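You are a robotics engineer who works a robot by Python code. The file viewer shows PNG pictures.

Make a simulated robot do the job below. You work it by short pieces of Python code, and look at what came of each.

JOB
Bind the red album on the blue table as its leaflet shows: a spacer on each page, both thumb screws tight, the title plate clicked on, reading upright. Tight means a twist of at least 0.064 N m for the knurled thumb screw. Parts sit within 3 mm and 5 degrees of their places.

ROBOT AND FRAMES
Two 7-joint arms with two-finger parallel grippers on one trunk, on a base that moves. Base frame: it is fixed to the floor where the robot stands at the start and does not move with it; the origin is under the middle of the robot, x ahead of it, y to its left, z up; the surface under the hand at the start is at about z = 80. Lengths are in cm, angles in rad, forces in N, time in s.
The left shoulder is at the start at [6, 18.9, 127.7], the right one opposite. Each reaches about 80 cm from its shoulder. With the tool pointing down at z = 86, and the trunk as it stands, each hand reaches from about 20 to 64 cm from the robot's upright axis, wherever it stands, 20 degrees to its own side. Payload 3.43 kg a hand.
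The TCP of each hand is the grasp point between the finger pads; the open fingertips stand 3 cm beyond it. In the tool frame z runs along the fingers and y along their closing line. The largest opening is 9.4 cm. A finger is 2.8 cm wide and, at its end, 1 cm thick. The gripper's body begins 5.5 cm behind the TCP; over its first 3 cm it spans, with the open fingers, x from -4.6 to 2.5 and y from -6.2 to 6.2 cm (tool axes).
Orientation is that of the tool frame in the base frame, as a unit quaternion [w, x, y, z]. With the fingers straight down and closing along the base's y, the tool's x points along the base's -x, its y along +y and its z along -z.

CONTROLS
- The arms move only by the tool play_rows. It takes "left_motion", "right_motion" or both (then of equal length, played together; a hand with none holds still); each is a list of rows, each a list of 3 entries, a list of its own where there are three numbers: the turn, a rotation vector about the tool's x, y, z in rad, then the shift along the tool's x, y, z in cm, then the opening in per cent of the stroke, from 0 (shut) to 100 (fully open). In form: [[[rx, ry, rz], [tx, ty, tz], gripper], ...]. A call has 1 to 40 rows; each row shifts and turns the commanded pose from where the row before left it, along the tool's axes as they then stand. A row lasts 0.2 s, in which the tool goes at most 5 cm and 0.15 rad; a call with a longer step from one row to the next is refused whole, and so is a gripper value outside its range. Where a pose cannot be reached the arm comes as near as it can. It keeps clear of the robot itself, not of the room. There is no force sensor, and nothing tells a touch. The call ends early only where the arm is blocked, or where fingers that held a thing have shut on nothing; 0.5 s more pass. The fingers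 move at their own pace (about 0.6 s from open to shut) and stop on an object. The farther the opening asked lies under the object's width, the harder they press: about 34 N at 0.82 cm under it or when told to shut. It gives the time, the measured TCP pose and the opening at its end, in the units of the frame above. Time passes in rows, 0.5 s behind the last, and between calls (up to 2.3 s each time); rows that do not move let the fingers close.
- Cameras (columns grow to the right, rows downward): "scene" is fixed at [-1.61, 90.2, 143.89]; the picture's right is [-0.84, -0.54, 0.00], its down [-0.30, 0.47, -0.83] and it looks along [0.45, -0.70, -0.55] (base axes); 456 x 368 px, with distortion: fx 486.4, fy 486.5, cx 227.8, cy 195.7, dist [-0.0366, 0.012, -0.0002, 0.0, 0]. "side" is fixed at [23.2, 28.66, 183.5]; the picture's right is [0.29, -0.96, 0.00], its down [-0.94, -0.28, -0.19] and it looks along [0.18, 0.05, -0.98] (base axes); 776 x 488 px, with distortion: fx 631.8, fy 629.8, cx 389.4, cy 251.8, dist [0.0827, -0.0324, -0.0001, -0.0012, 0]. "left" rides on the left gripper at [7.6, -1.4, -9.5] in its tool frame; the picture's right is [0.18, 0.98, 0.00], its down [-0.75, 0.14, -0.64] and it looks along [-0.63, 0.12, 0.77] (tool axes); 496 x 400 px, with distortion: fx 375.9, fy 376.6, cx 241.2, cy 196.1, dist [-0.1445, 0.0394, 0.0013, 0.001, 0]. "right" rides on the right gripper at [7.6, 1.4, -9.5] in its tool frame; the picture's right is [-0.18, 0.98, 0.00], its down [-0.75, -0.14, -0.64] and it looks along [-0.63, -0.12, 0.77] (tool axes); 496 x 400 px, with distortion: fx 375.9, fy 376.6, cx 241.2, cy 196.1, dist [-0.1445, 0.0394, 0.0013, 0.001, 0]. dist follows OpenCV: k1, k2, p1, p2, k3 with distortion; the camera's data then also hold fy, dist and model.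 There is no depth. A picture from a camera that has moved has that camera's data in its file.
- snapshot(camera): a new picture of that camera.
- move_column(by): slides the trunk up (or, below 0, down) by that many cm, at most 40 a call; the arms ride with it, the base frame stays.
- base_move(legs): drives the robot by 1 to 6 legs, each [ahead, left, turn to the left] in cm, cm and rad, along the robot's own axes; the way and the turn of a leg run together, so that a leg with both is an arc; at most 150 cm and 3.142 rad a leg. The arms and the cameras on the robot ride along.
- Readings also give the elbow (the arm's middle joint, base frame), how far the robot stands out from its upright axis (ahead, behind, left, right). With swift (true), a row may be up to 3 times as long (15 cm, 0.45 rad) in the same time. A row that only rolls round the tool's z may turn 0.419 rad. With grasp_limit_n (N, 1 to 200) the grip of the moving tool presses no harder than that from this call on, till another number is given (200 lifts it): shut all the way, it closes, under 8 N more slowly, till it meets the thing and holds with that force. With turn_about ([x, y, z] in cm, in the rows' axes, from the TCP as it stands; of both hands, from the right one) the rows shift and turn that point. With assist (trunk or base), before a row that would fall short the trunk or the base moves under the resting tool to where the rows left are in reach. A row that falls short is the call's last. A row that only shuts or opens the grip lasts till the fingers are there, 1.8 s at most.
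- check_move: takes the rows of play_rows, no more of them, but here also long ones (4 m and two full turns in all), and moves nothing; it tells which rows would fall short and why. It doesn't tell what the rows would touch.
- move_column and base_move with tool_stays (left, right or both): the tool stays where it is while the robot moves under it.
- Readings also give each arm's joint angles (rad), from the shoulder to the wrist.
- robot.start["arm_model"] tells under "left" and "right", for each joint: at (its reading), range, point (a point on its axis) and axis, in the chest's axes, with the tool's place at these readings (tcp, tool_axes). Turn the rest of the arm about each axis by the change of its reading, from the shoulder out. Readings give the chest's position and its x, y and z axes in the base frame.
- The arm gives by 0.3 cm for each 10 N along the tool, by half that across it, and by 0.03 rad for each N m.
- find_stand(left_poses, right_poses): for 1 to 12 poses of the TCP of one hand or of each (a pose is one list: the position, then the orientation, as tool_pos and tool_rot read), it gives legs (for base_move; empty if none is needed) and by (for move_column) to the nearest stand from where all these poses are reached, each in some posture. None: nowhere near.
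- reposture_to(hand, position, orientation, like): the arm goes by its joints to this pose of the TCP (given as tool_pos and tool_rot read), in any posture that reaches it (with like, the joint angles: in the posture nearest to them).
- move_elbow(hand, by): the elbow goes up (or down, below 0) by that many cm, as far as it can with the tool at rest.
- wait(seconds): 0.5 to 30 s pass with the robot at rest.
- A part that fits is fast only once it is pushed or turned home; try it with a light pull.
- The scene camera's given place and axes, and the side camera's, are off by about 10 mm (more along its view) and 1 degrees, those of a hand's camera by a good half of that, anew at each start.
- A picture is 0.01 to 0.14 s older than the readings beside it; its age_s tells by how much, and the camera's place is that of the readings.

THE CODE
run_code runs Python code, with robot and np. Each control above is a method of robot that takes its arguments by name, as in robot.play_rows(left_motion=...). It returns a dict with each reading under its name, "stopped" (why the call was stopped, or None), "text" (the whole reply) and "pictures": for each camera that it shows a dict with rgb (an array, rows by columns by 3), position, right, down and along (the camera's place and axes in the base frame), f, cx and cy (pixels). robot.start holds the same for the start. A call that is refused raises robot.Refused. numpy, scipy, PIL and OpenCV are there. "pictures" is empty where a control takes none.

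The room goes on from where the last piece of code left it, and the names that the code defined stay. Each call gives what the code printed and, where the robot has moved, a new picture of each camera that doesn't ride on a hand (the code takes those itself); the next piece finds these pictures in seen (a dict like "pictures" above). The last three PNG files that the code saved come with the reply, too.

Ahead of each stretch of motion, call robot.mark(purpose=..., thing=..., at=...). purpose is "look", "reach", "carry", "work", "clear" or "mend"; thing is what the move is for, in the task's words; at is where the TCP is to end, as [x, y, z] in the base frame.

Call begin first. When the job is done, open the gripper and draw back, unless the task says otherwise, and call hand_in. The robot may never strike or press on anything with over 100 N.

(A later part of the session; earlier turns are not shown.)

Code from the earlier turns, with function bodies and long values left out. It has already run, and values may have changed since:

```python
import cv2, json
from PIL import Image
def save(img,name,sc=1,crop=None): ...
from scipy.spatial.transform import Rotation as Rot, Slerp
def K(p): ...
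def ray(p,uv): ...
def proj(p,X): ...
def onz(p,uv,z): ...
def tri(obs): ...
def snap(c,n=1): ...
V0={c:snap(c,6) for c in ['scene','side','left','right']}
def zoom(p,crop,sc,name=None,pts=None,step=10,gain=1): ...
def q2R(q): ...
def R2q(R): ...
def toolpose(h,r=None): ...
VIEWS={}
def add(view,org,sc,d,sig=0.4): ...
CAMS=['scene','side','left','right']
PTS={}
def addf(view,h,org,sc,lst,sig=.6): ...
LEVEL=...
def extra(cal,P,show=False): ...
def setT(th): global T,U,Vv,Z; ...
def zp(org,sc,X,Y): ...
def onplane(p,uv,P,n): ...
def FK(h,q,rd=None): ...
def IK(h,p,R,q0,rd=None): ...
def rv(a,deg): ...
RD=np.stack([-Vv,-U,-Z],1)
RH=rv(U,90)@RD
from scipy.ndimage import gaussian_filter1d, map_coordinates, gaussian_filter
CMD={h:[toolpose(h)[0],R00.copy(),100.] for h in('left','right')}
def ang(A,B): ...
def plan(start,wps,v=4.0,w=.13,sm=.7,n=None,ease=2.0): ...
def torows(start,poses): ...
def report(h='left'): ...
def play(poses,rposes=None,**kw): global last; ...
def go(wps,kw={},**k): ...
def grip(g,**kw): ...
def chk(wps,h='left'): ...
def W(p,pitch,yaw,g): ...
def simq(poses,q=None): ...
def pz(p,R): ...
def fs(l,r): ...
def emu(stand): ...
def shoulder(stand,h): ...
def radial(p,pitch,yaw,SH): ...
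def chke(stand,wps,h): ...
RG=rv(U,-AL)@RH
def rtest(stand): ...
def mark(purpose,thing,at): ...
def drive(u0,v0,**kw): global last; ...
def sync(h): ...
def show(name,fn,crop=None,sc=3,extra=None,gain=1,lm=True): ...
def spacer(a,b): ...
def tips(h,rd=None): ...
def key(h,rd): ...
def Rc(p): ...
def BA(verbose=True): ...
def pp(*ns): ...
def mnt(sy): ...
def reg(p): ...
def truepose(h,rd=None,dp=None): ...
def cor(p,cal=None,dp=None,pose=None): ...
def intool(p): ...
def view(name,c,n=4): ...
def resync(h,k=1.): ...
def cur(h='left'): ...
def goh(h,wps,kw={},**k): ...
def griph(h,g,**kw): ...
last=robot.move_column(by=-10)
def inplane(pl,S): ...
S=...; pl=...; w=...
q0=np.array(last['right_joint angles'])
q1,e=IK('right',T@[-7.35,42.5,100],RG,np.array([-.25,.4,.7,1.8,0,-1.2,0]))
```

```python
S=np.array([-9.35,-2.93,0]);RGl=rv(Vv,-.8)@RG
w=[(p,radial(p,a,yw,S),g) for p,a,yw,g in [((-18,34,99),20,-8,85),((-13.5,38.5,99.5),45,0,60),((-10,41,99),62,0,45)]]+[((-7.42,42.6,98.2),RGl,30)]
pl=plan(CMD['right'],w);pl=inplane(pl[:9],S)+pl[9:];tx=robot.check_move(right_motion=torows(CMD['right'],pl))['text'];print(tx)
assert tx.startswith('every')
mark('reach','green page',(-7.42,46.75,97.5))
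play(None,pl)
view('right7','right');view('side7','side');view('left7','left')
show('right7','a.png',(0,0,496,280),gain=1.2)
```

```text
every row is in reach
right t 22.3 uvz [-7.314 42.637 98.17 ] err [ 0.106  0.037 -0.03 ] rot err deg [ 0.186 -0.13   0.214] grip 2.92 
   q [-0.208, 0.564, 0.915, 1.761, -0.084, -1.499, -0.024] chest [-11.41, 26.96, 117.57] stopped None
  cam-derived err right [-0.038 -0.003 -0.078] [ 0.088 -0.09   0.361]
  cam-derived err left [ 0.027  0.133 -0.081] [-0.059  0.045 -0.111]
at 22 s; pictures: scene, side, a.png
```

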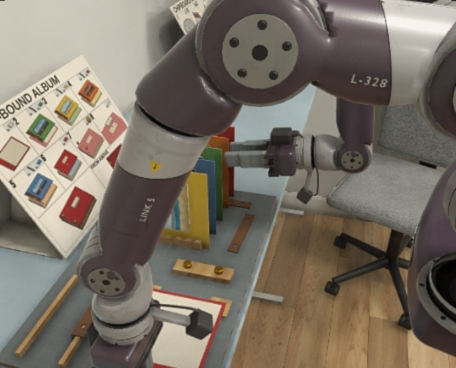

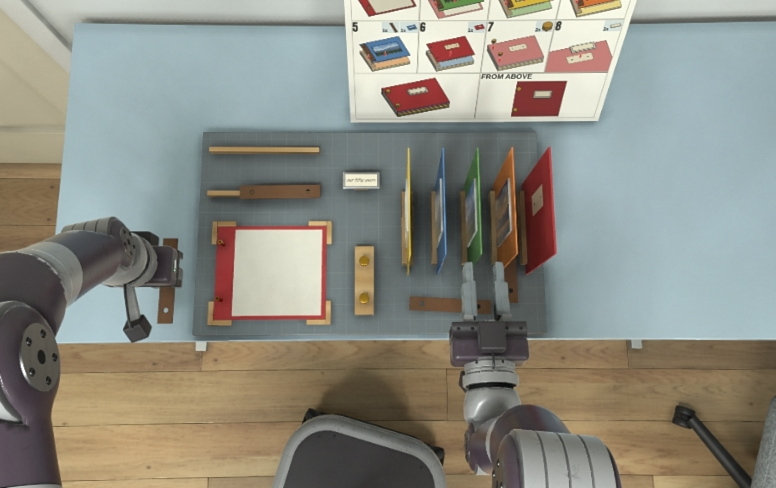

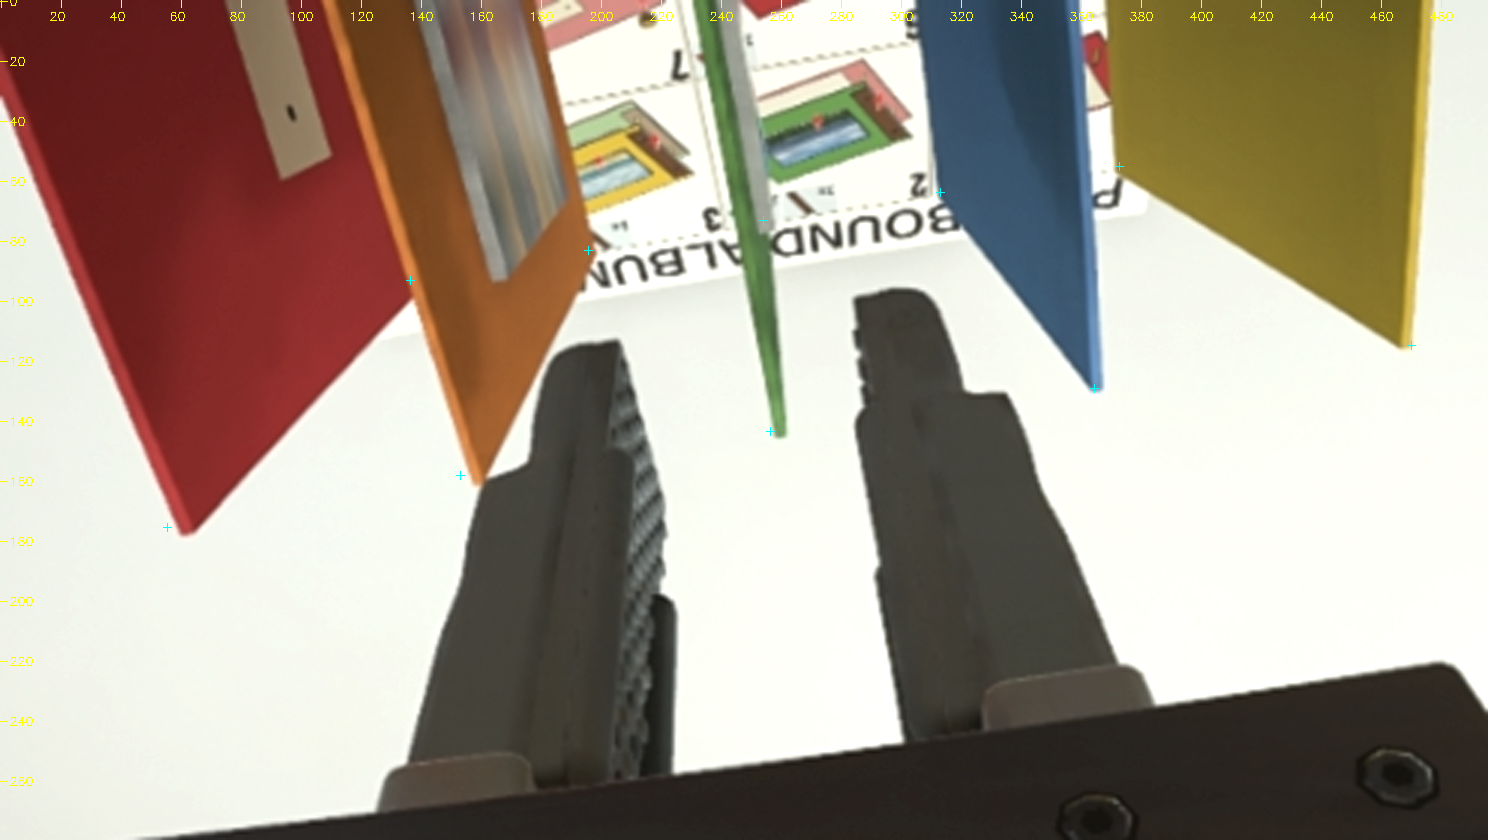

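```python
add('right7',(0,0),3,dict(Rtn=(187,535),Otn=(479,485),Gtn=(780,437),Btn=(1096,391),Ytn=(1405,348),Otf=(596,253),Btf=(937,195),Ytf=(1119,170)),.5)
addf('right7','right',(0,0),3,[(1,-1,620,340),(1,1,853,298)],.9)
LEVEL[4]=['Ytf','Ytn','Btf','Gtf','Otf','Gtn','Otn','Btn']
sol=BA();pp('Pf','Pn','Wfl','Gbn','Gtn','Gtf','Ytn','Ybn','Otn','Btn','Rtn','Rtf')
resync('right',.5)
g=PTS['Gtn']@T
goh('right',[((g[0]+.05,g[1]-.15,g[2]-1.05),RGl,22)],v=2.5)
griph('right',0)
view('right8','right');show('right8','a.png',(0,0,496,280),gain=1.2)
```

```text
cost 52.82691916210327 432
  fres left3 left 1 1 [-1.813  0.153]
scene [0.021 0.076 0.102] [-0.714  0.548  0.348]
side [0.019 0.321 1.734] [0.335 0.643 0.258]
left [-0.202  0.189 -0.158] [-0.341  0.247  0.673]
right [-0.458  0.372 -0.601] [0.16  0.241 0.563]
left [-53.2  45.5  89.8] [ 0.074 -0.068  0.017] [ 0.005 -0.021 -0.026]
left [-28.5  38.2 112.9] [-0.059  0.021  0.012] [ 0.051  0.086 -0.009]
left [-46.2  45.8 113. ] [-0.02   0.007 -0.011] [-0.057  0.016 -0.008]
left [-21.   68.2  88.1] [ 0.065 -0.013  0.078] [-0.015 -0.011  0.024]
left [-21.   68.2  87.2] [ 0.019  0.061 -0.003] [ 0.01  -0.003  0.002]
left [-21.   68.3  84.8] [-0.07   0.052  0.013] [ 0.014 -0.015 -0.025]
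right [-21.   30.5  97.7] [ 0.01   0.009 -0.012] [ 0.005 -0.    -0.002]
right [  8.1  34.  107.7] [-0.002 -0.001 -0.012] [ 0.005 -0.     0.013]
right [ -9.4  41.4 107.7] [-0.017  0.035 -0.048] [-0.018 -0.012  0.013]
right [-7.3 42.6 98.2] [ 0.07  -0.164 -0.108] [-0.011  0.02   0.025]
Pf [-46.474  52.006  83.492]
Pn [-46.475  43.01   83.494]
Wfl [-44.698  54.496  81.245]
Gbn [-7.2   46.925 81.016]
Gtn [-7.555 46.883 98.624]
Gtf [-7.595 62.025 98.62 ]
Ytn [-17.117  46.891  98.624]
Ybn [-16.774  46.885  81.068]
Otn [-2.816 46.86  98.624]
Btn [-12.325  46.857  98.622]
Rtn [ 2.316 46.92  98.657]
Rtf [ 2.338 62.047 98.65 ]
right t 23.6 uvz [-7.551 46.777 97.8  ] err [-0.046  0.044  0.226] rot err deg [ 0.025 -0.121  0.052] grip 2.13 
   q [-0.229, 0.637, 0.843, 1.642, -0.056, -1.381, -0.016] chest [-11.4, 26.96, 117.57] stopped None
right t 24.5 uvz [-7.602 46.782 97.81 ] err [-0.097  0.048  0.236] rot err deg [ 0.025 -0.121  0.052] grip 0.49 
   q [-0.229, 0.635, 0.843, 1.646, -0.056, -1.381, -0.016] chest [-11.4, 26.97, 117.57] stopped None
  cam-derived err right [-0.078  0.037  0.197] [-0.081 -0.101  0.063]
at 25 s; pictures: scene, side, a.png
```

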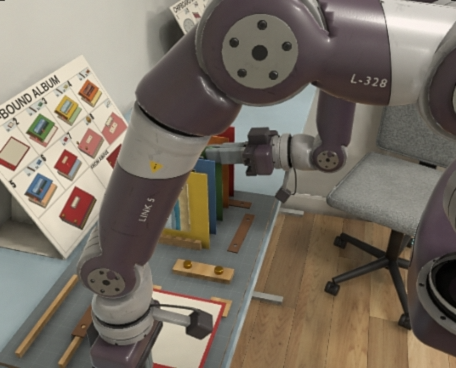

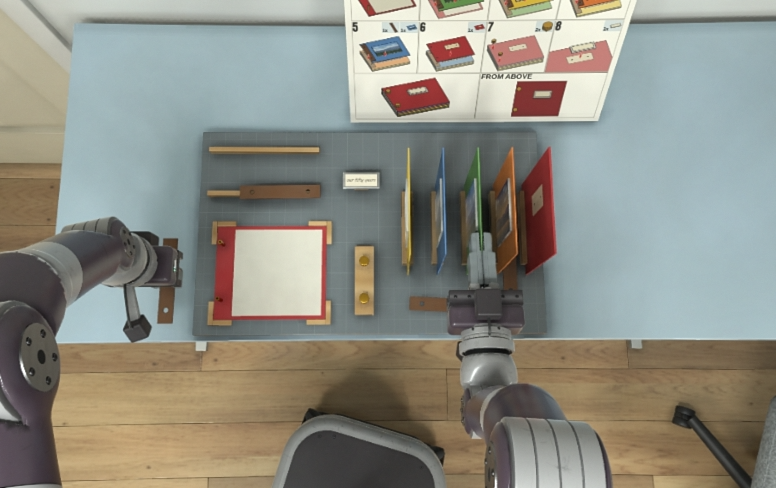

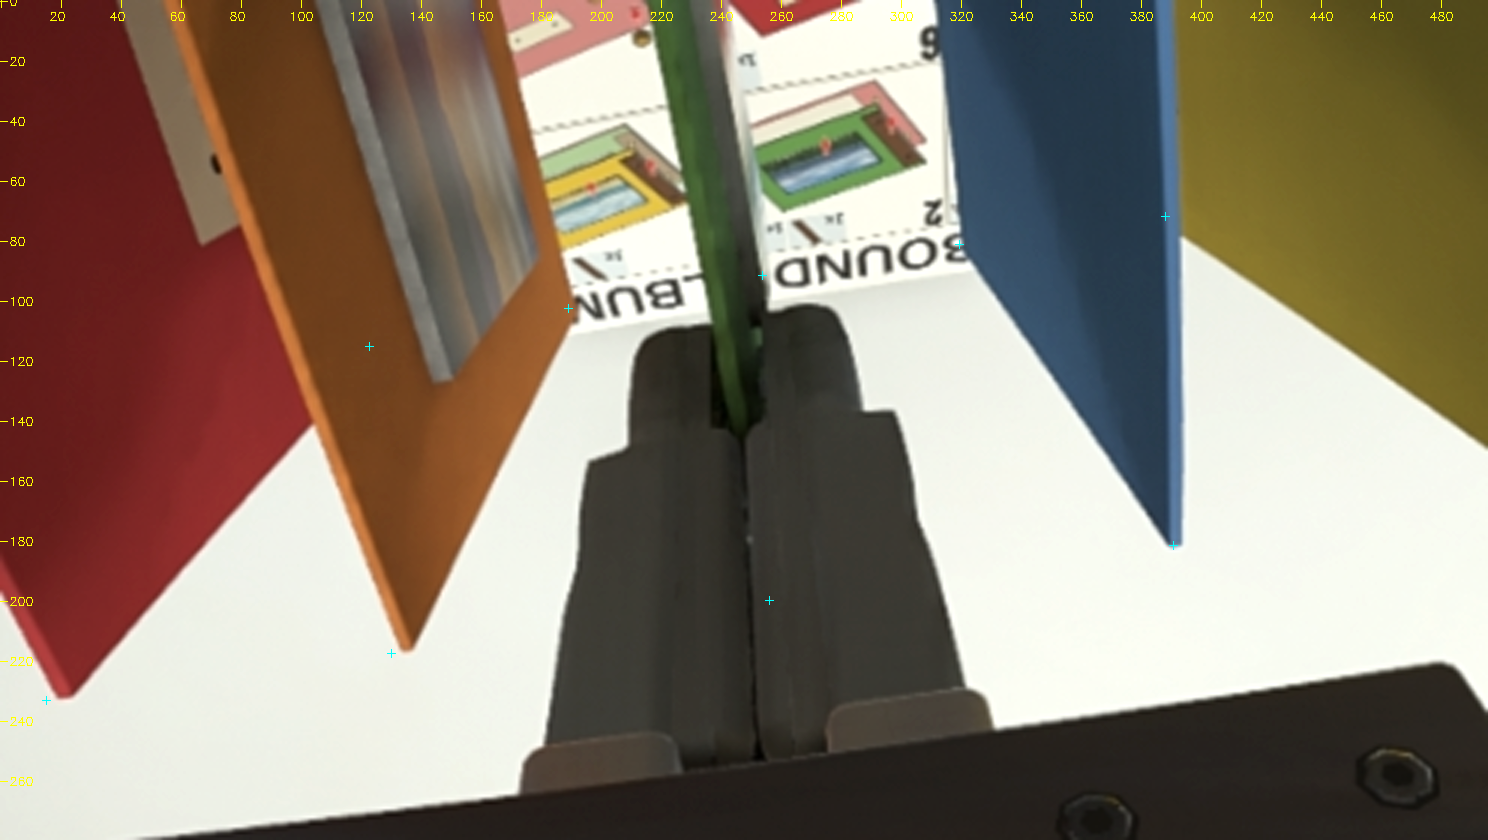

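```python
view('right8b','right');zoom(VIEWS['right8b'],(195,60,305,200),9,'a.png',gain=2.5)
p=intool(VIEWS['right8b'])
n=RG.T@Vv
for q in[(662,30),(700,230),(719,330),(735,410)]: print(onplane(p,zp((0,0),3,*q),n*.1,n))
print(onz(p,zp((0,0),3,711,325),3),onz(p,zp((0,0),3,762,315),3))
print(tri([(cor(VIEWS['right7']),zp((0,0),3,505,280)),(cor(VIEWS['right8']),zp((0,0),3,451,380)),(cor(VIEWS['right1']),zp((0,0),3,680,622))])[0]@T)
zoom(seen['side'],(440,130,540,320),7,'b.png',gain=1.4)
```

```text
cam-derived err right [-0.078  0.037  0.197] [-0.081 -0.101  0.063]
[5.396 0.017 1.053]
[ 3.486 -0.001  0.716]
[ 2.44  -0.009  0.532]
[ 1.545 -0.007  0.374]
[ 1.301 -0.321  3.   ] [1.314 0.346 3.   ]
[-3.158 50.641 96.452]
at 25 s; pictures: a.png, b.png
```

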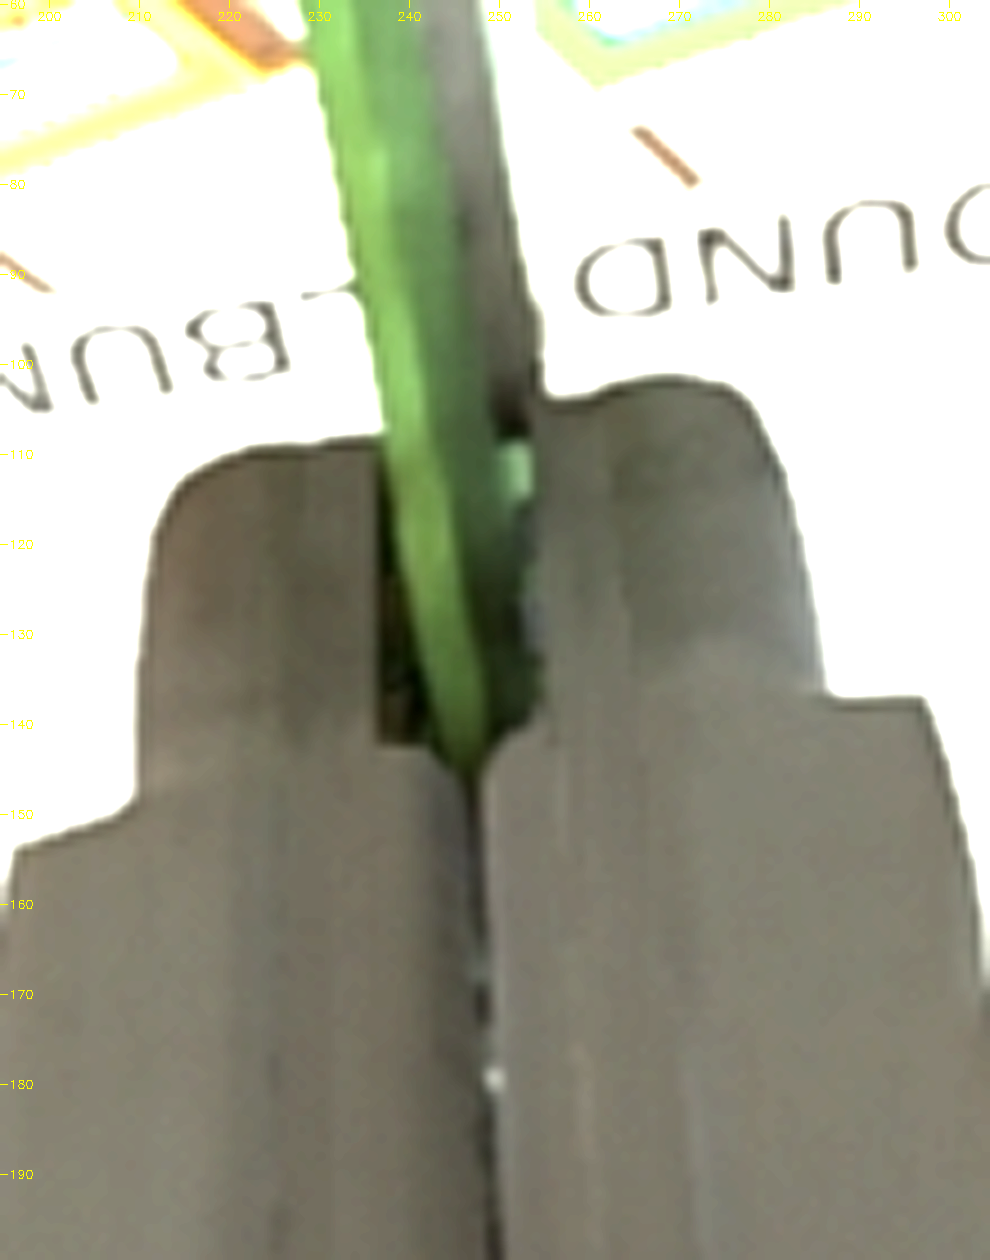

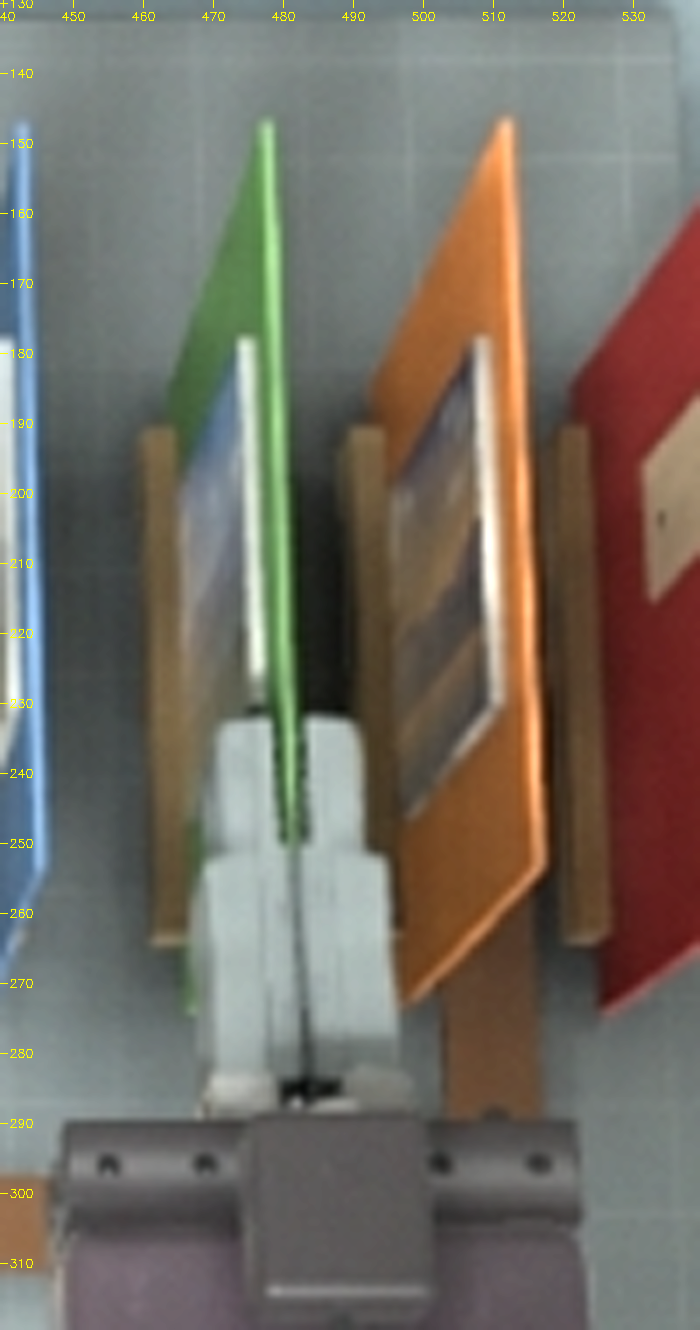

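```python
X=np.array([1.,0,0])
print('ridge start',onplane(p,(239,142),X*1.34,X),onplane(p,(247,146),X*1.34,X),'step',onplane(p,(297,137),X*1.38,X),onplane(p,(197,153),X*1.38,X))
sd=cor(V0['side']);t,R=truepose('right')
for nm,q,x in [('tip',(484,232),-1.34),('ridge',(481,250),-1.34),('body',(449,289.5),-2.3),('body',(521,289.5),-2.3),('box',(475,288.5),-4.6),('box',(501,288.5),-4.6)]:
    print(nm,(onplane(sd,q,t+R[:,0]*x,R[:,0])-t)@R)
r6=cor(VIEWS['right6'])
for q in[(700,321),(900,222),(1300,45)]: print('edge low',[ (onz(r6,zp((0,0),3,*q),z)@T) for z in(80,79,78,77)])
for q in[(700,367),(900,270)]: print('edge highlight',onz(r6,zp((0,0),3,*q),80.3)@T)
for q in[(700,400),(700,413)]: print('mat edge',onz(r6,zp((0,0),3,*q),80.4)@T,onz(r6,zp((0,0),3,*q),80.9)@T)
for x in(280,330,400): print(VIEWS['side7']['rgb'][333:344,x].tolist())
print(onz(sd,(320,339.5),80)@T,onz(sd,(320,339.5),78)@T)
```

```text
ridge start [ 1.34  -0.234  0.423] [1.34  0.027 0.097] step [1.38  1.648 0.08 ] [ 1.38  -1.629  0.123]
tip [-1.34  -0.527  2.895]
ridge [-1.34   0.03   0.277]
body [-2.3    4.611 -5.556]
body [-2.3   -4.619 -5.618]
box [-4.6    1.576 -6.192]
box [-4.6   -1.659 -6.214]
edge low [array([-17.459,  35.408,  80.   ]), array([-17.218,  35.838,  79.   ]), array([-16.977,  36.268,  78.   ]), array([-16.735,  36.698,  77.   ])]
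edge low [array([-23.357,  35.286,  80.   ]), array([-23.327,  35.712,  79.   ]), array([-23.297,  36.137,  78.   ]), array([-23.267,  36.563,  77.   ])]
edge low [array([-33.949,  35.343,  80.   ]), array([-34.299,  35.771,  79.   ]), array([-34.648,  36.199,  78.   ]), array([-34.998,  36.626,  77.   ])]
edge highlight [-16.877  36.506  80.3  ]
edge highlight [-22.864  36.38   80.3  ]
mat edge [-16.413  37.375  80.4  ] [-16.555  37.121  80.9  ]
mat edge [-16.215  37.746  80.4  ] [-16.36   37.486  80.9  ]
[[114, 122, 122], [120, 127, 126], [115, 124, 125], [114, 128, 132], [114, 129, 135], [114, 130, 136], [136, 150, 154], [167, 172, 168], [154, 147, 130], [151, 134, 108], [153, 131, 100]]
[[129, 139, 137], [135, 145, 146], [132, 146, 150], [135, 153, 159], [135, 154, 160], [143, 161, 165], [159, 169, 167], [146, 144, 132], [138, 124, 100], [144, 125, 94], [146, 125, 93]]
[[121, 130, 128], [125, 135, 135], [131, 146, 149], [131, 149, 154], [133, 152, 158], [161, 179, 182], [188, 198, 194], [138, 134, 119], [126, 111, 86], [131, 110, 80], [131, 109, 79]]
[-30.796  36.68   80.   ] [-30.992  36.802  78.   ]
at 25 s; pictures: none, as the robot has not moved
```

```python
AL=6;RG=rv(U,-AL)@RH;RGl=rv(Vv,-.8)@RG
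pg=(g[0]+.07,g[1]+1.27,g[2]-1.85)
chk([(pg,RGl,32),((-7.5,48.2,101),RGl,32),((-7.5,48,117),RG,0),((-18,46,110),rv(Vv,65)@RG,0),((-26,41,98),rv(Vv,83)@RG,0),((-27,41,88),rv(Vv,83)@RG,0),((-31.7,41.3,83.2),rv(Vv,83)@RG,0),((-26,39.5,83.2),rv(Vv,83)@RG,0)],'right')
mark('mend','green page',pg)
pl=[[CMD['right'][0],CMD['right'][1],16]];pl+=plan(pl[0],[(pg,RGl,16)],n=2);pl+=[pl[-1],[pl[-1][0],pl[-1][1],0]]
play(None,pl)
view('right9','right');show('right9','a.png',(150,0,350,280),4,gain=2,lm=False)
zoom(view('side9','side'),(440,130,540,320),6,'b.png',gain=1.4)
```

```text
every row is in reach
right t 26.4 uvz [-7.57  48.254 97.   ] err [-0.085  0.101  0.226] rot err deg [0.168 0.211 0.702] grip 0.56 
   q [-0.222, 0.726, 0.841, 1.543, -0.08, -1.44, -0.007] chest [-11.38, 26.98, 117.57] stopped None
  cam-derived err right [-0.038  0.071  0.283] [0.034 0.293 0.708]
at 26 s; pictures: scene, side, a.png, b.png
```

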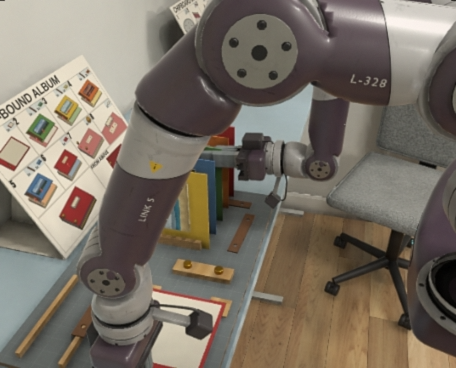

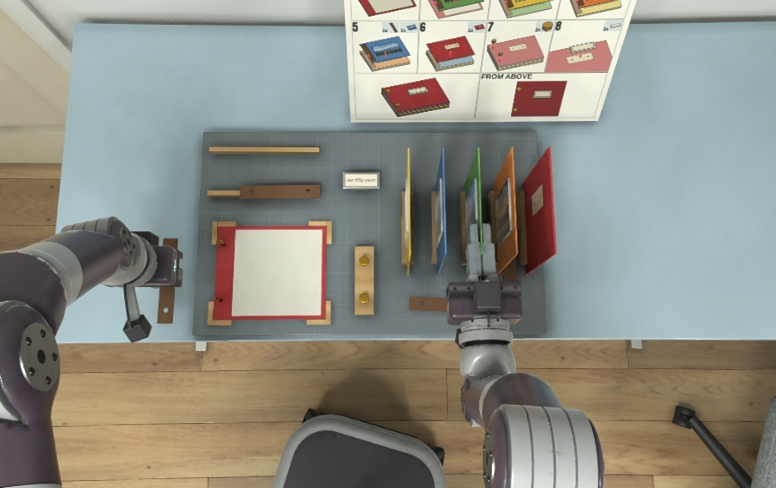

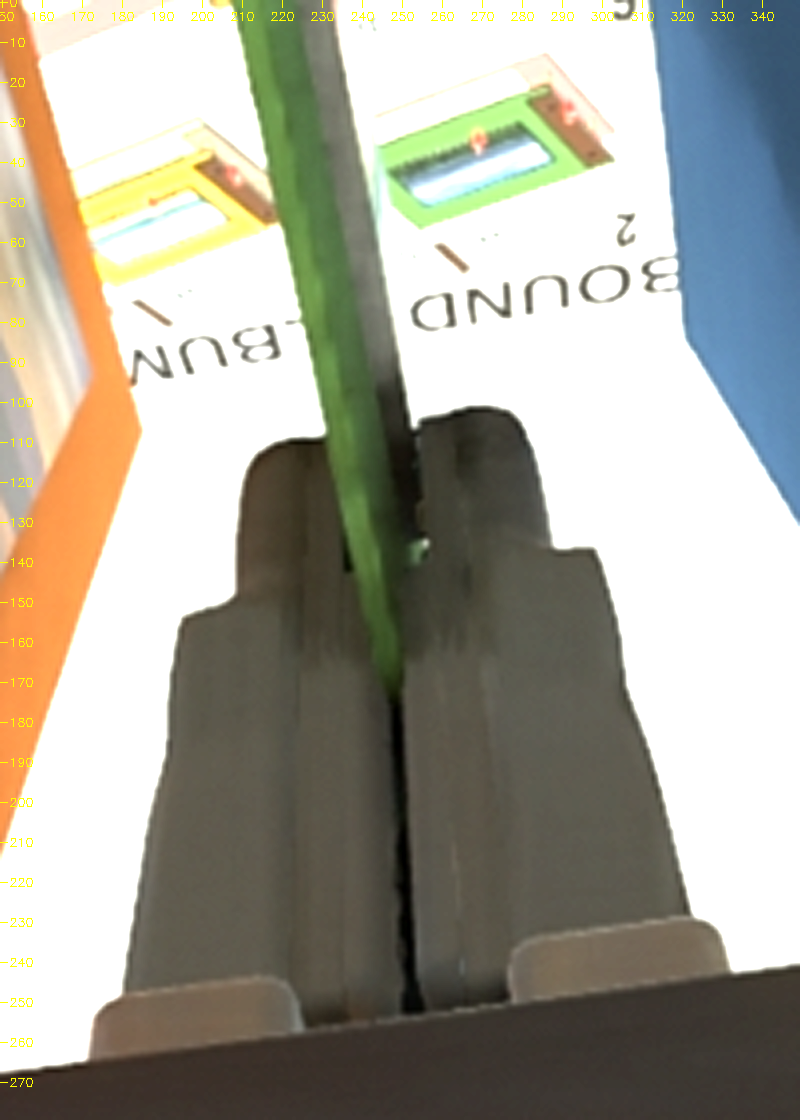

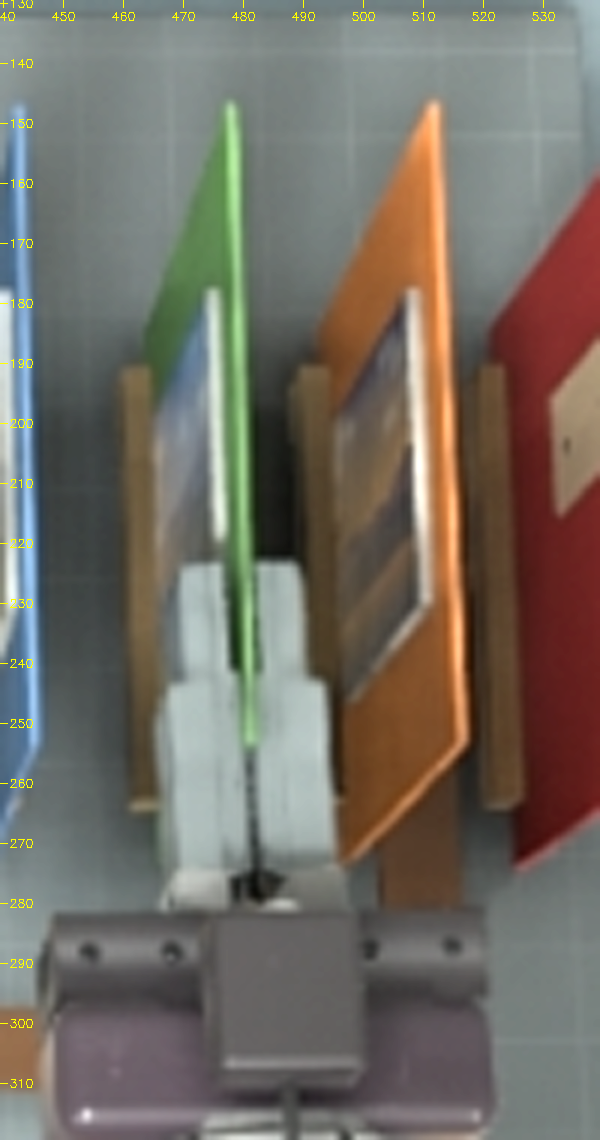

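```python
GP=truepose('right');print(GP[0]@T)
mark('carry','green page',(-31.7,41.3,83.3))
p1=cur('right')
goh('right',[(p1+[-.04,0,3],RGl,0),(p1+[0,0,19.8],RG,0)],v=3.5)
view('right10','right');show('right10','a.png',(150,0,350,280),3,gain=1.5,lm=False)
```

```text
[-7.546 48.239 97.028]
right t 28.4 uvz [ -7.363  48.109 116.71 ] err [ 0.122 -0.045  0.136] rot err deg [ 0.061 -0.288 -0.141] grip 0.56 
   q [-0.225, 0.143, 0.653, 1.906, -0.07, -1.03, 0.024] chest [-11.42, 26.96, 117.57] stopped None
  cam-derived err right [ 0.093 -0.056  0.149] [-0.048 -0.255 -0.187]
at 28 s; pictures: scene, side, a.png
```

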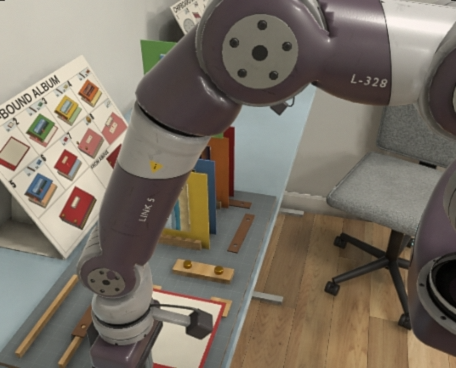

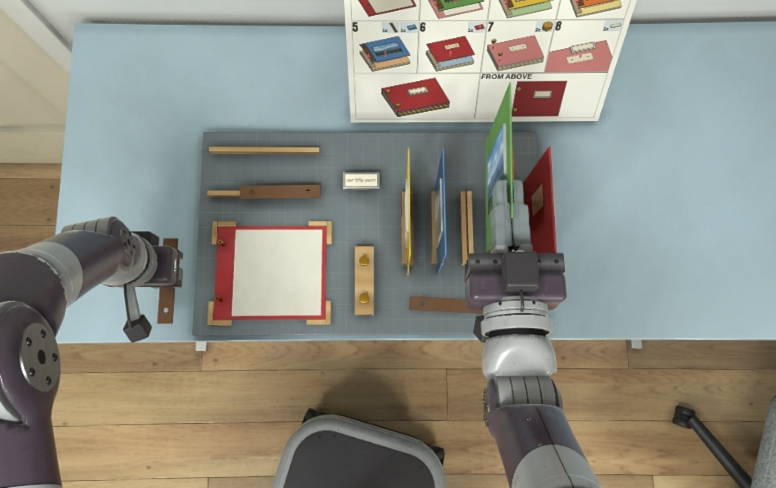

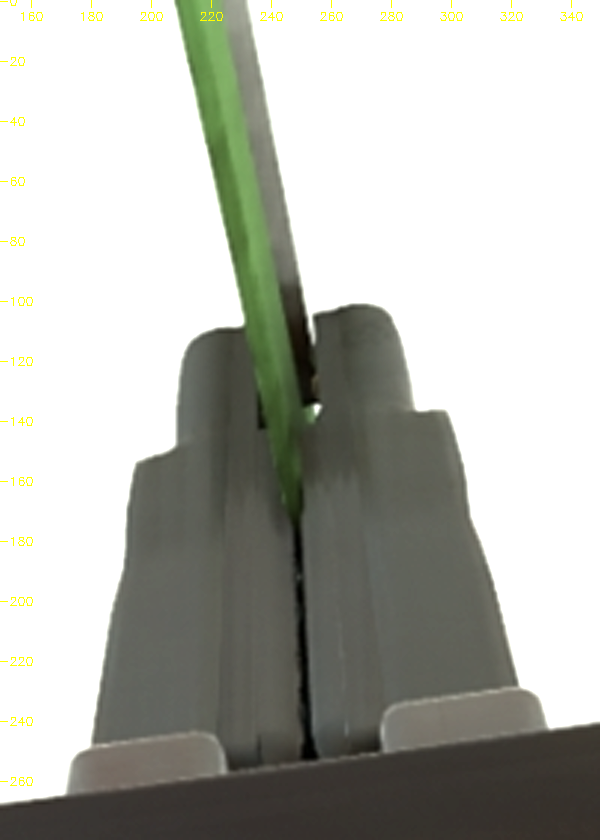

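```python
RACK={'Y':-17.0,'B':-12.2,'O':-2.65,'R':2.35}
def boxpts(lo,hi,n=4): return np.array(np.meshgrid(*[np.linspace(a,b,n) for a,b in zip(lo,hi)])).reshape(3,-1).T
def handpts(h,g):
    w=max(g*.094,.6)/2;sy=-1 if h=='left' else 1
    a=np.linspace(0,6.28,12,endpoint=False)
    return np.vstack([boxpts((-1.4,w,-5.5),(1.4,w+1.5,0)),boxpts((-1.4,-w-1.5,-5.5),(1.4,-w,0)),boxpts((-1.4,w,0),(1.4,w+1,3.2),3),boxpts((-1.4,-w-1,0),(1.4,-w,3.2),3),boxpts((-2.5,-4.7,-11),(2.5,4.7,-5.5)),boxpts((-4.6,-1.7,-10),(-2.5,1.7,-6)),boxpts((5.9,sy*1.4-1.9,-12.8),(10.8,sy*1.4+1.9,-8),3)]+[np.stack([r*np.cos(a),r*np.sin(a),0*a+z],1) for r,z in[(3.8,-13),(4,-17),(4.8,-20.5),(3.5,-24)]])
def dbox(P,lo,hi):
    d=np.maximum(np.array(lo)-P,P-np.array(hi));return (np.linalg.norm(np.maximum(d,0),axis=1)+np.minimum(d.max(1),0)).min()
def clear(h,pl,load=None,skip=()):
    B={k:((u-.55,46.85,81),(u+.35,62.1,98.7)) for k,u in RACK.items() if k not in skip}
    B.update(table=((-75,36.5,77),(90,95,80.3)),mat=((-50.5,37.4,80),(5.3,71,80.9)),screws=((-25.2,40.3,80),(-22,51.5,82.9)),plate=((-27.4,61,80),(-21.2,63.9,82.4)))
    res={};a=CMD[h];oh='left' if h=='right' else 'right';O=(handpts(oh,max(CMD[oh][2],23))@CMD[oh][1].T+CMD[oh][0])@T
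    for i,b in enumerate(pl):
        for f in(.5,1):
            p=a[0]+f*(b[0]-a[0]);R=Slerp([0,1],Rot.from_matrix([a[1],b[1]]))(f).as_matrix()
            P=handpts(h,b[2]);P=np.vstack([P,load]) if load is not None else P;P=(P@R.T+p)@T
            ds={k:dbox(P,*B[k]) for k in B};ds['other']=np.sqrt(((P[:,None]-O[None])**2).sum(2).min())
            for k,d in ds.items():
                if k not in res or d<res[k][0]: res[k]=(round(float(d),2),i)
        a=b
    print(len(pl),res);return res
def pageload(u,pose):
    P=boxpts((u,46.9,81),(u,62.05,98.6),10)[:,:];P=np.unique(P,axis=0);return (P@T.T-pose[0])@pose[1]
def ok(h,pl):
    tx=robot.check_move(**{h+'_motion':torows(CMD[h],pl)})['text'];print(tx);assert tx.startswith('every')
LOAD=pageload(-7.4,GP)
RP=rv(U,2)@rv(Vv,85)@RG
pl=plan(CMD['right'],[((-17,46,113),rv(Vv,60)@RG,0),((-26.5,42,100),RP,0),((-28.5,41.2,91),RP,0),((-31.5,41.2,87.3),RP,0)],v=3.5,w=.12)
r=clear('right',pl,LOAD);ok('right',pl);assert min(x[0] for x in r.values())>1
play(None,pl)
view('right11','right');view('left11','left');view('side11','side')
show('left11','a.png',(0,0,240,260),5,lm=False);show('side11','b.png',(195,200,395,360),7,lm=False);show('right11','c.png',(150,0,350,280),3,gain=1.5,lm=False)
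```

```text
20 {'Y': (1.67, 3), 'B': (1.44, 2), 'O': (4.83, 0), 'R': (9.66, 0), 'table': (2.13, 19), 'mat': (2.18, 19), 'screws': (4.68, 18), 'plate': (8.32, 19), 'other': (3.65, 19)}
every row is in reach
right t 32.9 uvz [-31.434  41.291  87.38 ] err [0.066 0.091 0.08 ] rot err deg [ 0.138  0.025 -0.156] grip 0.56 
   q [-0.991, 1.154, 0.873, 1.103, 0.602, -1.588, 1.473] chest [-11.38, 27.17, 117.58] stopped None
  cam-derived err right [-0.274  0.051  0.367] [ 0.095  0.134 -0.082]
  cam-derived err left [ 0.021  0.146 -0.081] [-0.057  0.039 -0.115]
at 33 s; pictures: scene, side, a.png, b.png, c.png
```

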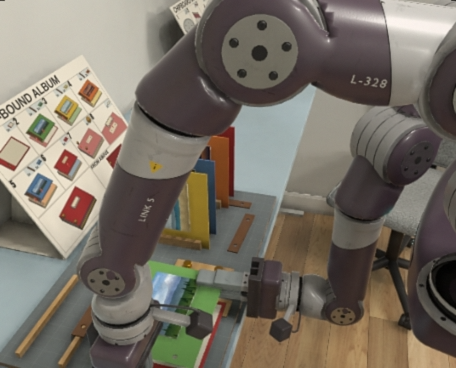

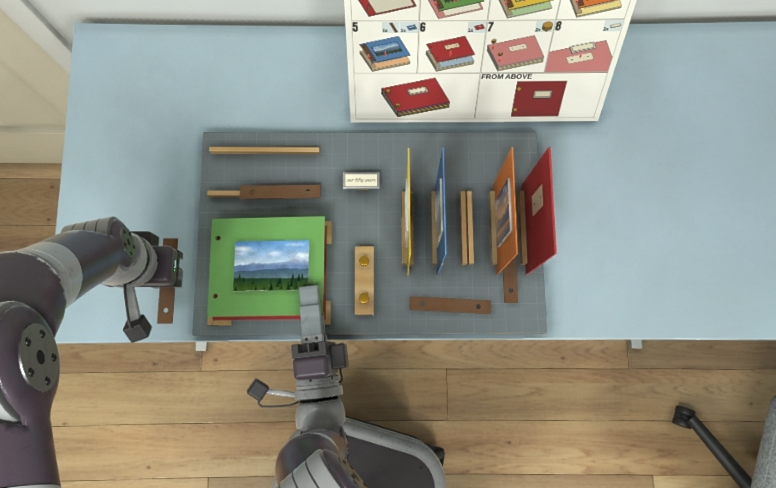

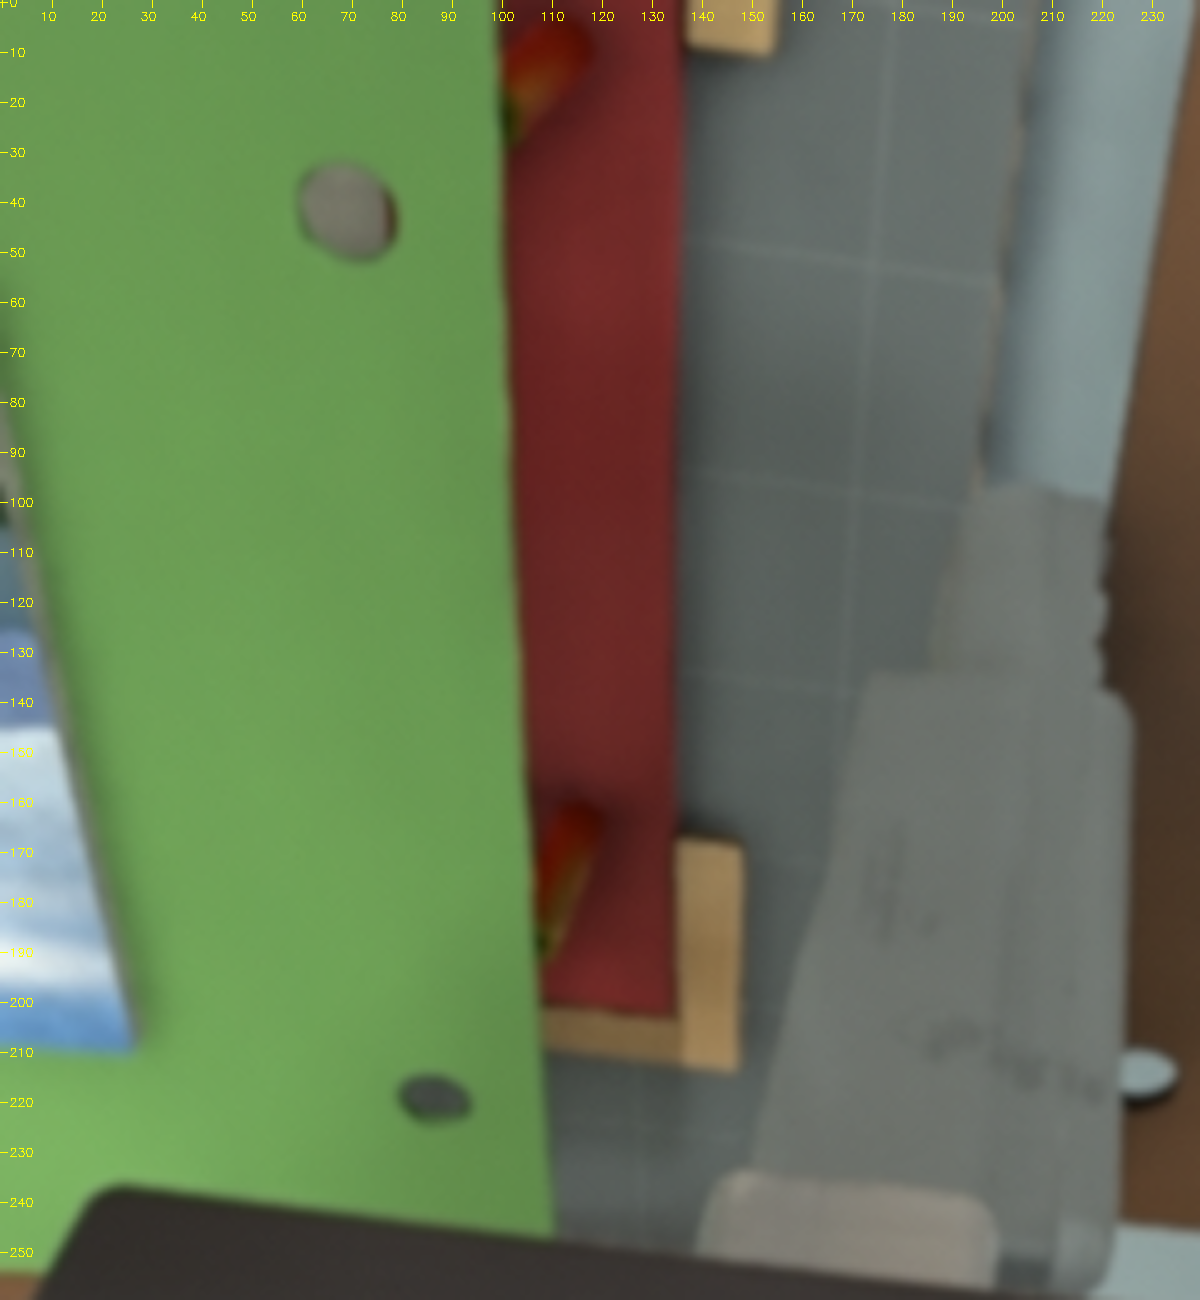

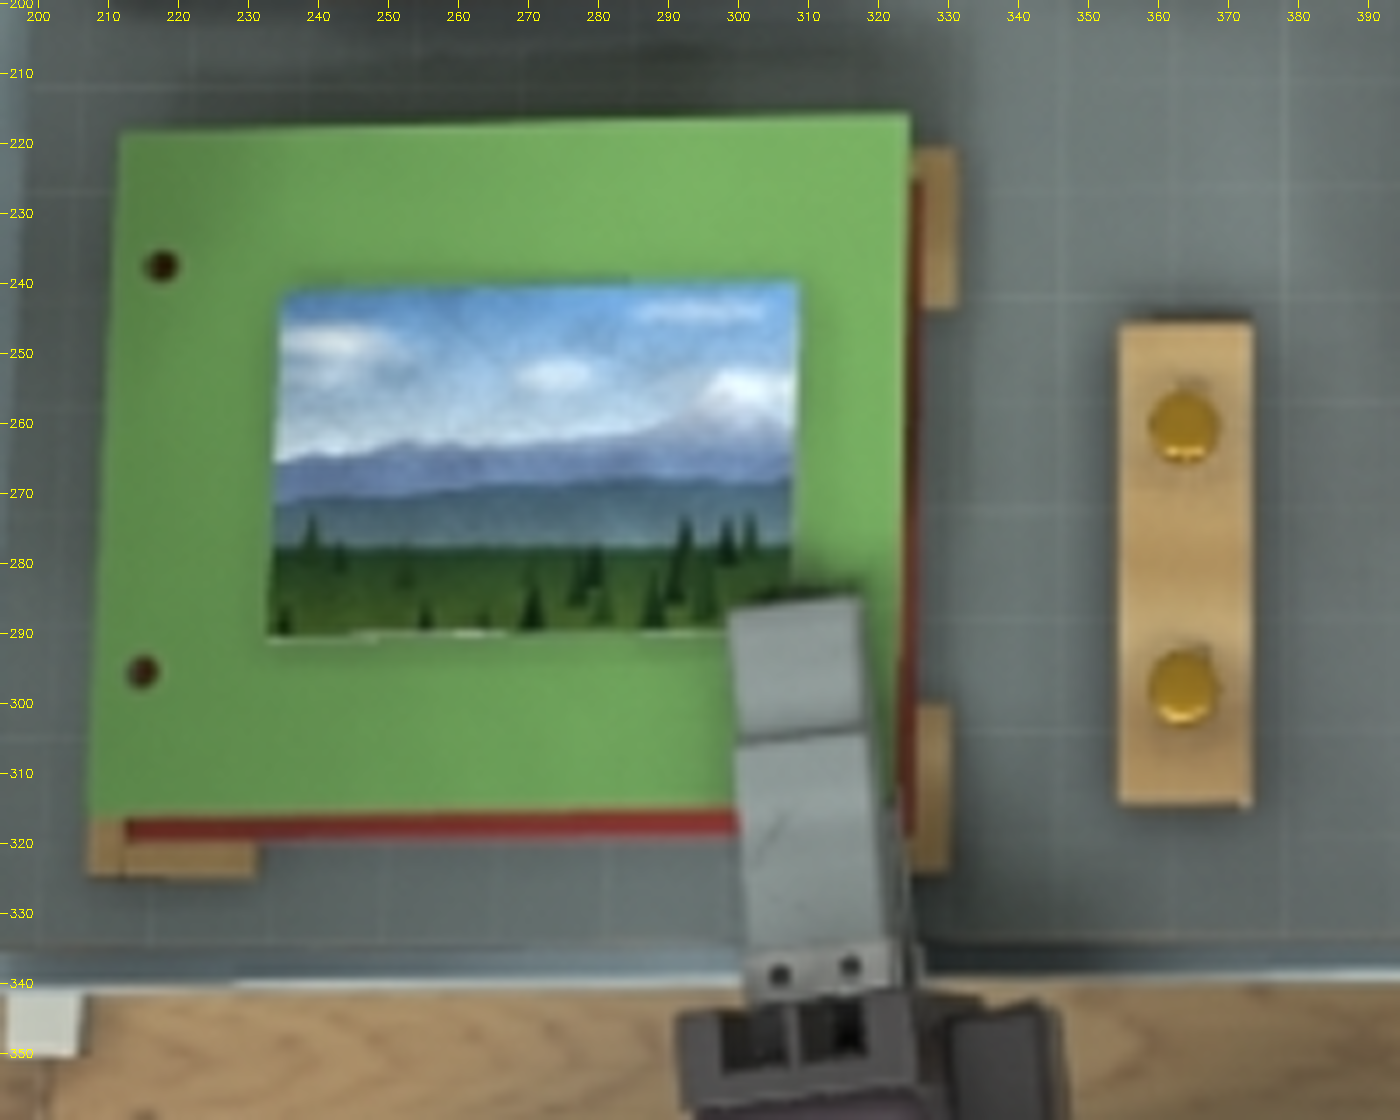

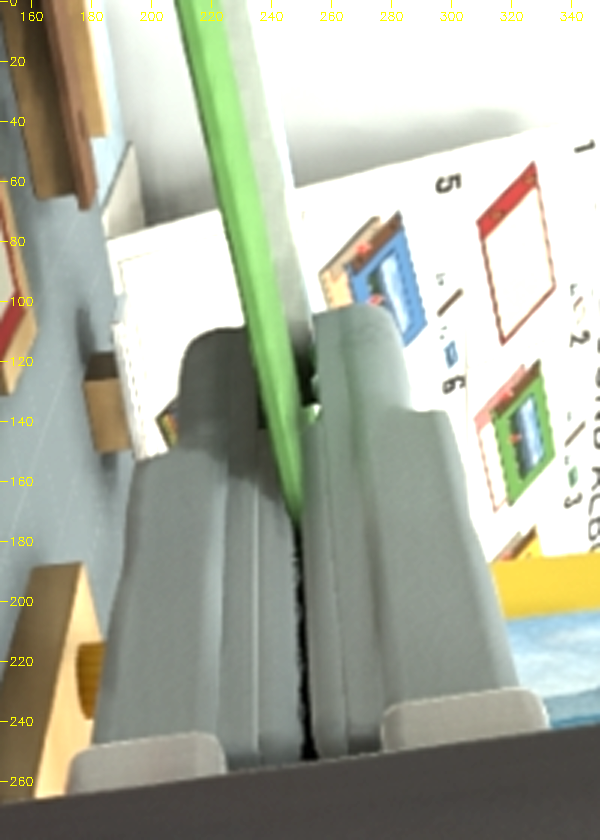

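```python
sd=cor(V0['side']);LC=cor(VIEWS['left6'])
PSIDE={'n':zp((195,200),7,155,689),'f':zp((195,200),7,175,293)}
POST={}
for k,q in(('n',(295,74)),('f',(320,565))):
    X_,e=tri([(LC,zp((0,0),3,*q)+[-.4,0]),(sd,PSIDE[k])]);POST[k]=X_;print('post',k,X_@T,e)
H={}
for k,a,b in(('n',(347,212),(143,672)),('f',(435,1099),(162,266)),('photo',(135,1051),(281,292))):
    H[k],e=tri([(LC,zp((0,0),5,*a)),(sd,zp((195,200),7,*b))]);print('hole',k,H[k]@T,e)
print(np.linalg.norm(H['n']-H['f']))
t,R=truepose('right');print(t@T,[(H[k]-t)@R for k in 'nf'])
print('corners',[onz(sd,zp((195,200),7,*q),z)@T for q,z in[((119,131),86),((86,818),86),((909,113),87.6),((890,810),87.6)]])
print('body',[onz(sd,zp((195,200),7,*q),z)@T for q,z in[((675,1015),91.9),((905,995),92.3)]])
```

```text
post n [-46.47   43.002  83.535] [array([-0. , -0.1]), array([-0., -0.])]
post f [-46.465  51.99   83.518] [array([0., 0.]), array([0., 0.])]
hole n [-46.122  43.052  85.879] [array([0.2, 0.5]), array([0. , 0.1])]
hole f [-46.124  52.053  86.03 ] [array([-0.1, -0.1]), array([-0., -0.])]
hole photo [-43.372  51.322  86.624] [array([0.1, 0.1]), array([0., 0.])]
9.002300213748352
[-31.604  41.271  87.524] [array([14.359, -0.456,  3.207]), array([13.454, -0.636, 12.162])]
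corners [array([-47.203,  55.126,  86.   ]), array([-47.136,  39.911,  86.   ]), array([-29.685,  55.095,  87.6  ]), array([-29.862,  39.782,  87.6  ])]
body [array([-33.664,  35.279,  91.9  ]), array([-29.047,  35.613,  92.3  ])]
at 33 s; pictures: none, as the robot has not moved
```

```python
def holefit(p,c,r,mode='col',n=48):
    img=p['rgb'].astype(float);c=np.array(c,float)
    for it in range(3):
        a=np.linspace(0,2*np.pi,n,endpoint=False);rr=np.linspace(0,r*1.55+1,90)
        xs=c[0]+np.outer(np.cos(a),rr);ys=c[1]+np.outer(np.sin(a),rr)
        I=np.stack([map_coordinates(img[...,k],[ys,xs],order=3,mode='nearest') for k in range(3)],-1)
        out=I[:,-6:].mean(1);D=np.linalg.norm(I-out[:,None],axis=2);pts=[]
        for i in range(n):
            th=max(.35*D[i].max(),8);js=np.where(D[i]>th)[0]
            if not len(js): continue
            j=js[-1];k=max(0,j-int(2.5/(rr[1])));half=D[i,k:j+1].max()/2;j=np.where(D[i]>half)[0][-1]
            if j>=len(rr)-2: continue
            q=rr[j]+rr[1]*(D[i,j]-half)/(D[i,j]-D[i,j+1]);pts.append(c+q*np.array([np.cos(a[i]),np.sin(a[i])]))
        pts=np.array(pts,np.float32);e=cv2.fitEllipse(pts);c=np.array(e[0])
    return c,e[1],pts
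def align(h,H,dz,lev=1.,off=(0,0)):
    m=(H['n']+H['f'])/2;tm=(POST['n']+POST['f'])/2+T@np.array([off[0],off[1],dz])
    a=H['f']-H['n'];b=POST['f']-POST['n'];w=np.cross(a/np.linalg.norm(a),b/np.linalg.norm(b));w=T@((w@T)*[lev,1,1])
    E=Rot.from_rotvec(w).as_matrix();print('shift',(tm-m)@T,'turn',np.degrees(w@T))
    return (tm+E@(CMD[h][0]-m))@T,E@CMD[h][1]
def shiftof(a,b,box):
    x0,y0,x1,y1=box;f=lambda p:cv2.cvtColor(p['rgb'],cv2.COLOR_RGB2GRAY).astype(np.float32)
    A=f(a)[y0:y1,x0:x1];M=np.array([[1,0,x0],[0,1,y0]],np.float32)
    cc,M=cv2.findTransformECC(A,f(b),M,cv2.MOTION_TRANSLATION,(3,100,1e-6),None,1);return np.array([M[0,2]-x0,M[1,2]-y0]),cc
NV=[12]
def holes(dz,ref='left6',box=(139,160,158,222),sh0=(0,0)):
    i=NV[0];NV[0]+=1;l=view('left%d'%i,'left');s_=view('side%d'%i,'side');H={};ims=[];ims2=[]
    sh,cc=shiftof(VIEWS[ref],l,box);print('view',i,'shift',sh,cc)
    for k in 'nf':
        X0=POST[k]+Z*dz;c0=proj(LC,X0)[0]+sh;r=376*.37/((X0-LC['position'])@LC['along'])
        c,ax,pts=holefit(l,c0,r);c2,ax2,pts2=holefit(s_,proj(sd,X0)[0],2.3)
        H[k],e=tri([(LC,c-sh),(sd,c2)]);print(k,'hole-post',(H[k]-POST[k])@T,e,np.round(ax,1),np.round(ax2,1))
        x,y=int(c0[0]),max(int(c0[1]),25);ims.append(zoom(l,(x-25,y-25,x+35,y+25),9,pts=list(pts[::3])+[c,proj(LC,POST[k])[0]+sh],gain=1.3))
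        x,y=map(int,PSIDE[k]);ims2.append(zoom(s_,(x-15,y-12,x+15,y+13),18,pts=[c2,PSIDE[k]],gain=1.3))
    print('dist',np.linalg.norm(H['n']-H['f']))
    Image.fromarray(np.vstack([np.hstack(ims),np.hstack(ims2)])).save('a.png');return H
p1,R1=align('right',H,.4)
goh('right',[(p1,R1,0)],n=3)
H=holes(.45)
```

```text
shift [-0.344 -0.057 -2.028] turn [-1.064  0.001 -0.042]
right t 33.9 uvz [-31.888  41.166  85.58 ] err [-0.04   0.007  0.19 ] rot err deg [ 0.051  0.02  -0.187] grip 0.56 
   q [-0.998, 1.225, 0.846, 1.045, 0.611, -1.562, 1.471] chest [-11.38, 27.17, 117.58] stopped None
  cam-derived err left [ 0.009  0.139 -0.091] [-0.056  0.032 -0.113]
view 12 shift [-0.254  0.167] 0.9516874308818292
n hole-post [0.046 0.073 0.423] [array([0.3, 1.1]), array([0.1, 0.3])] [15.3 18.5] [4.  4.4]
f hole-post [0.074 0.087 0.386] [array([0.1, 0.2]), array([0.1, 0.1])] [ 8.9 12.9] [3.8 4.2]
dist 9.002311884066053
at 34 s; pictures: scene, side, a.png
```

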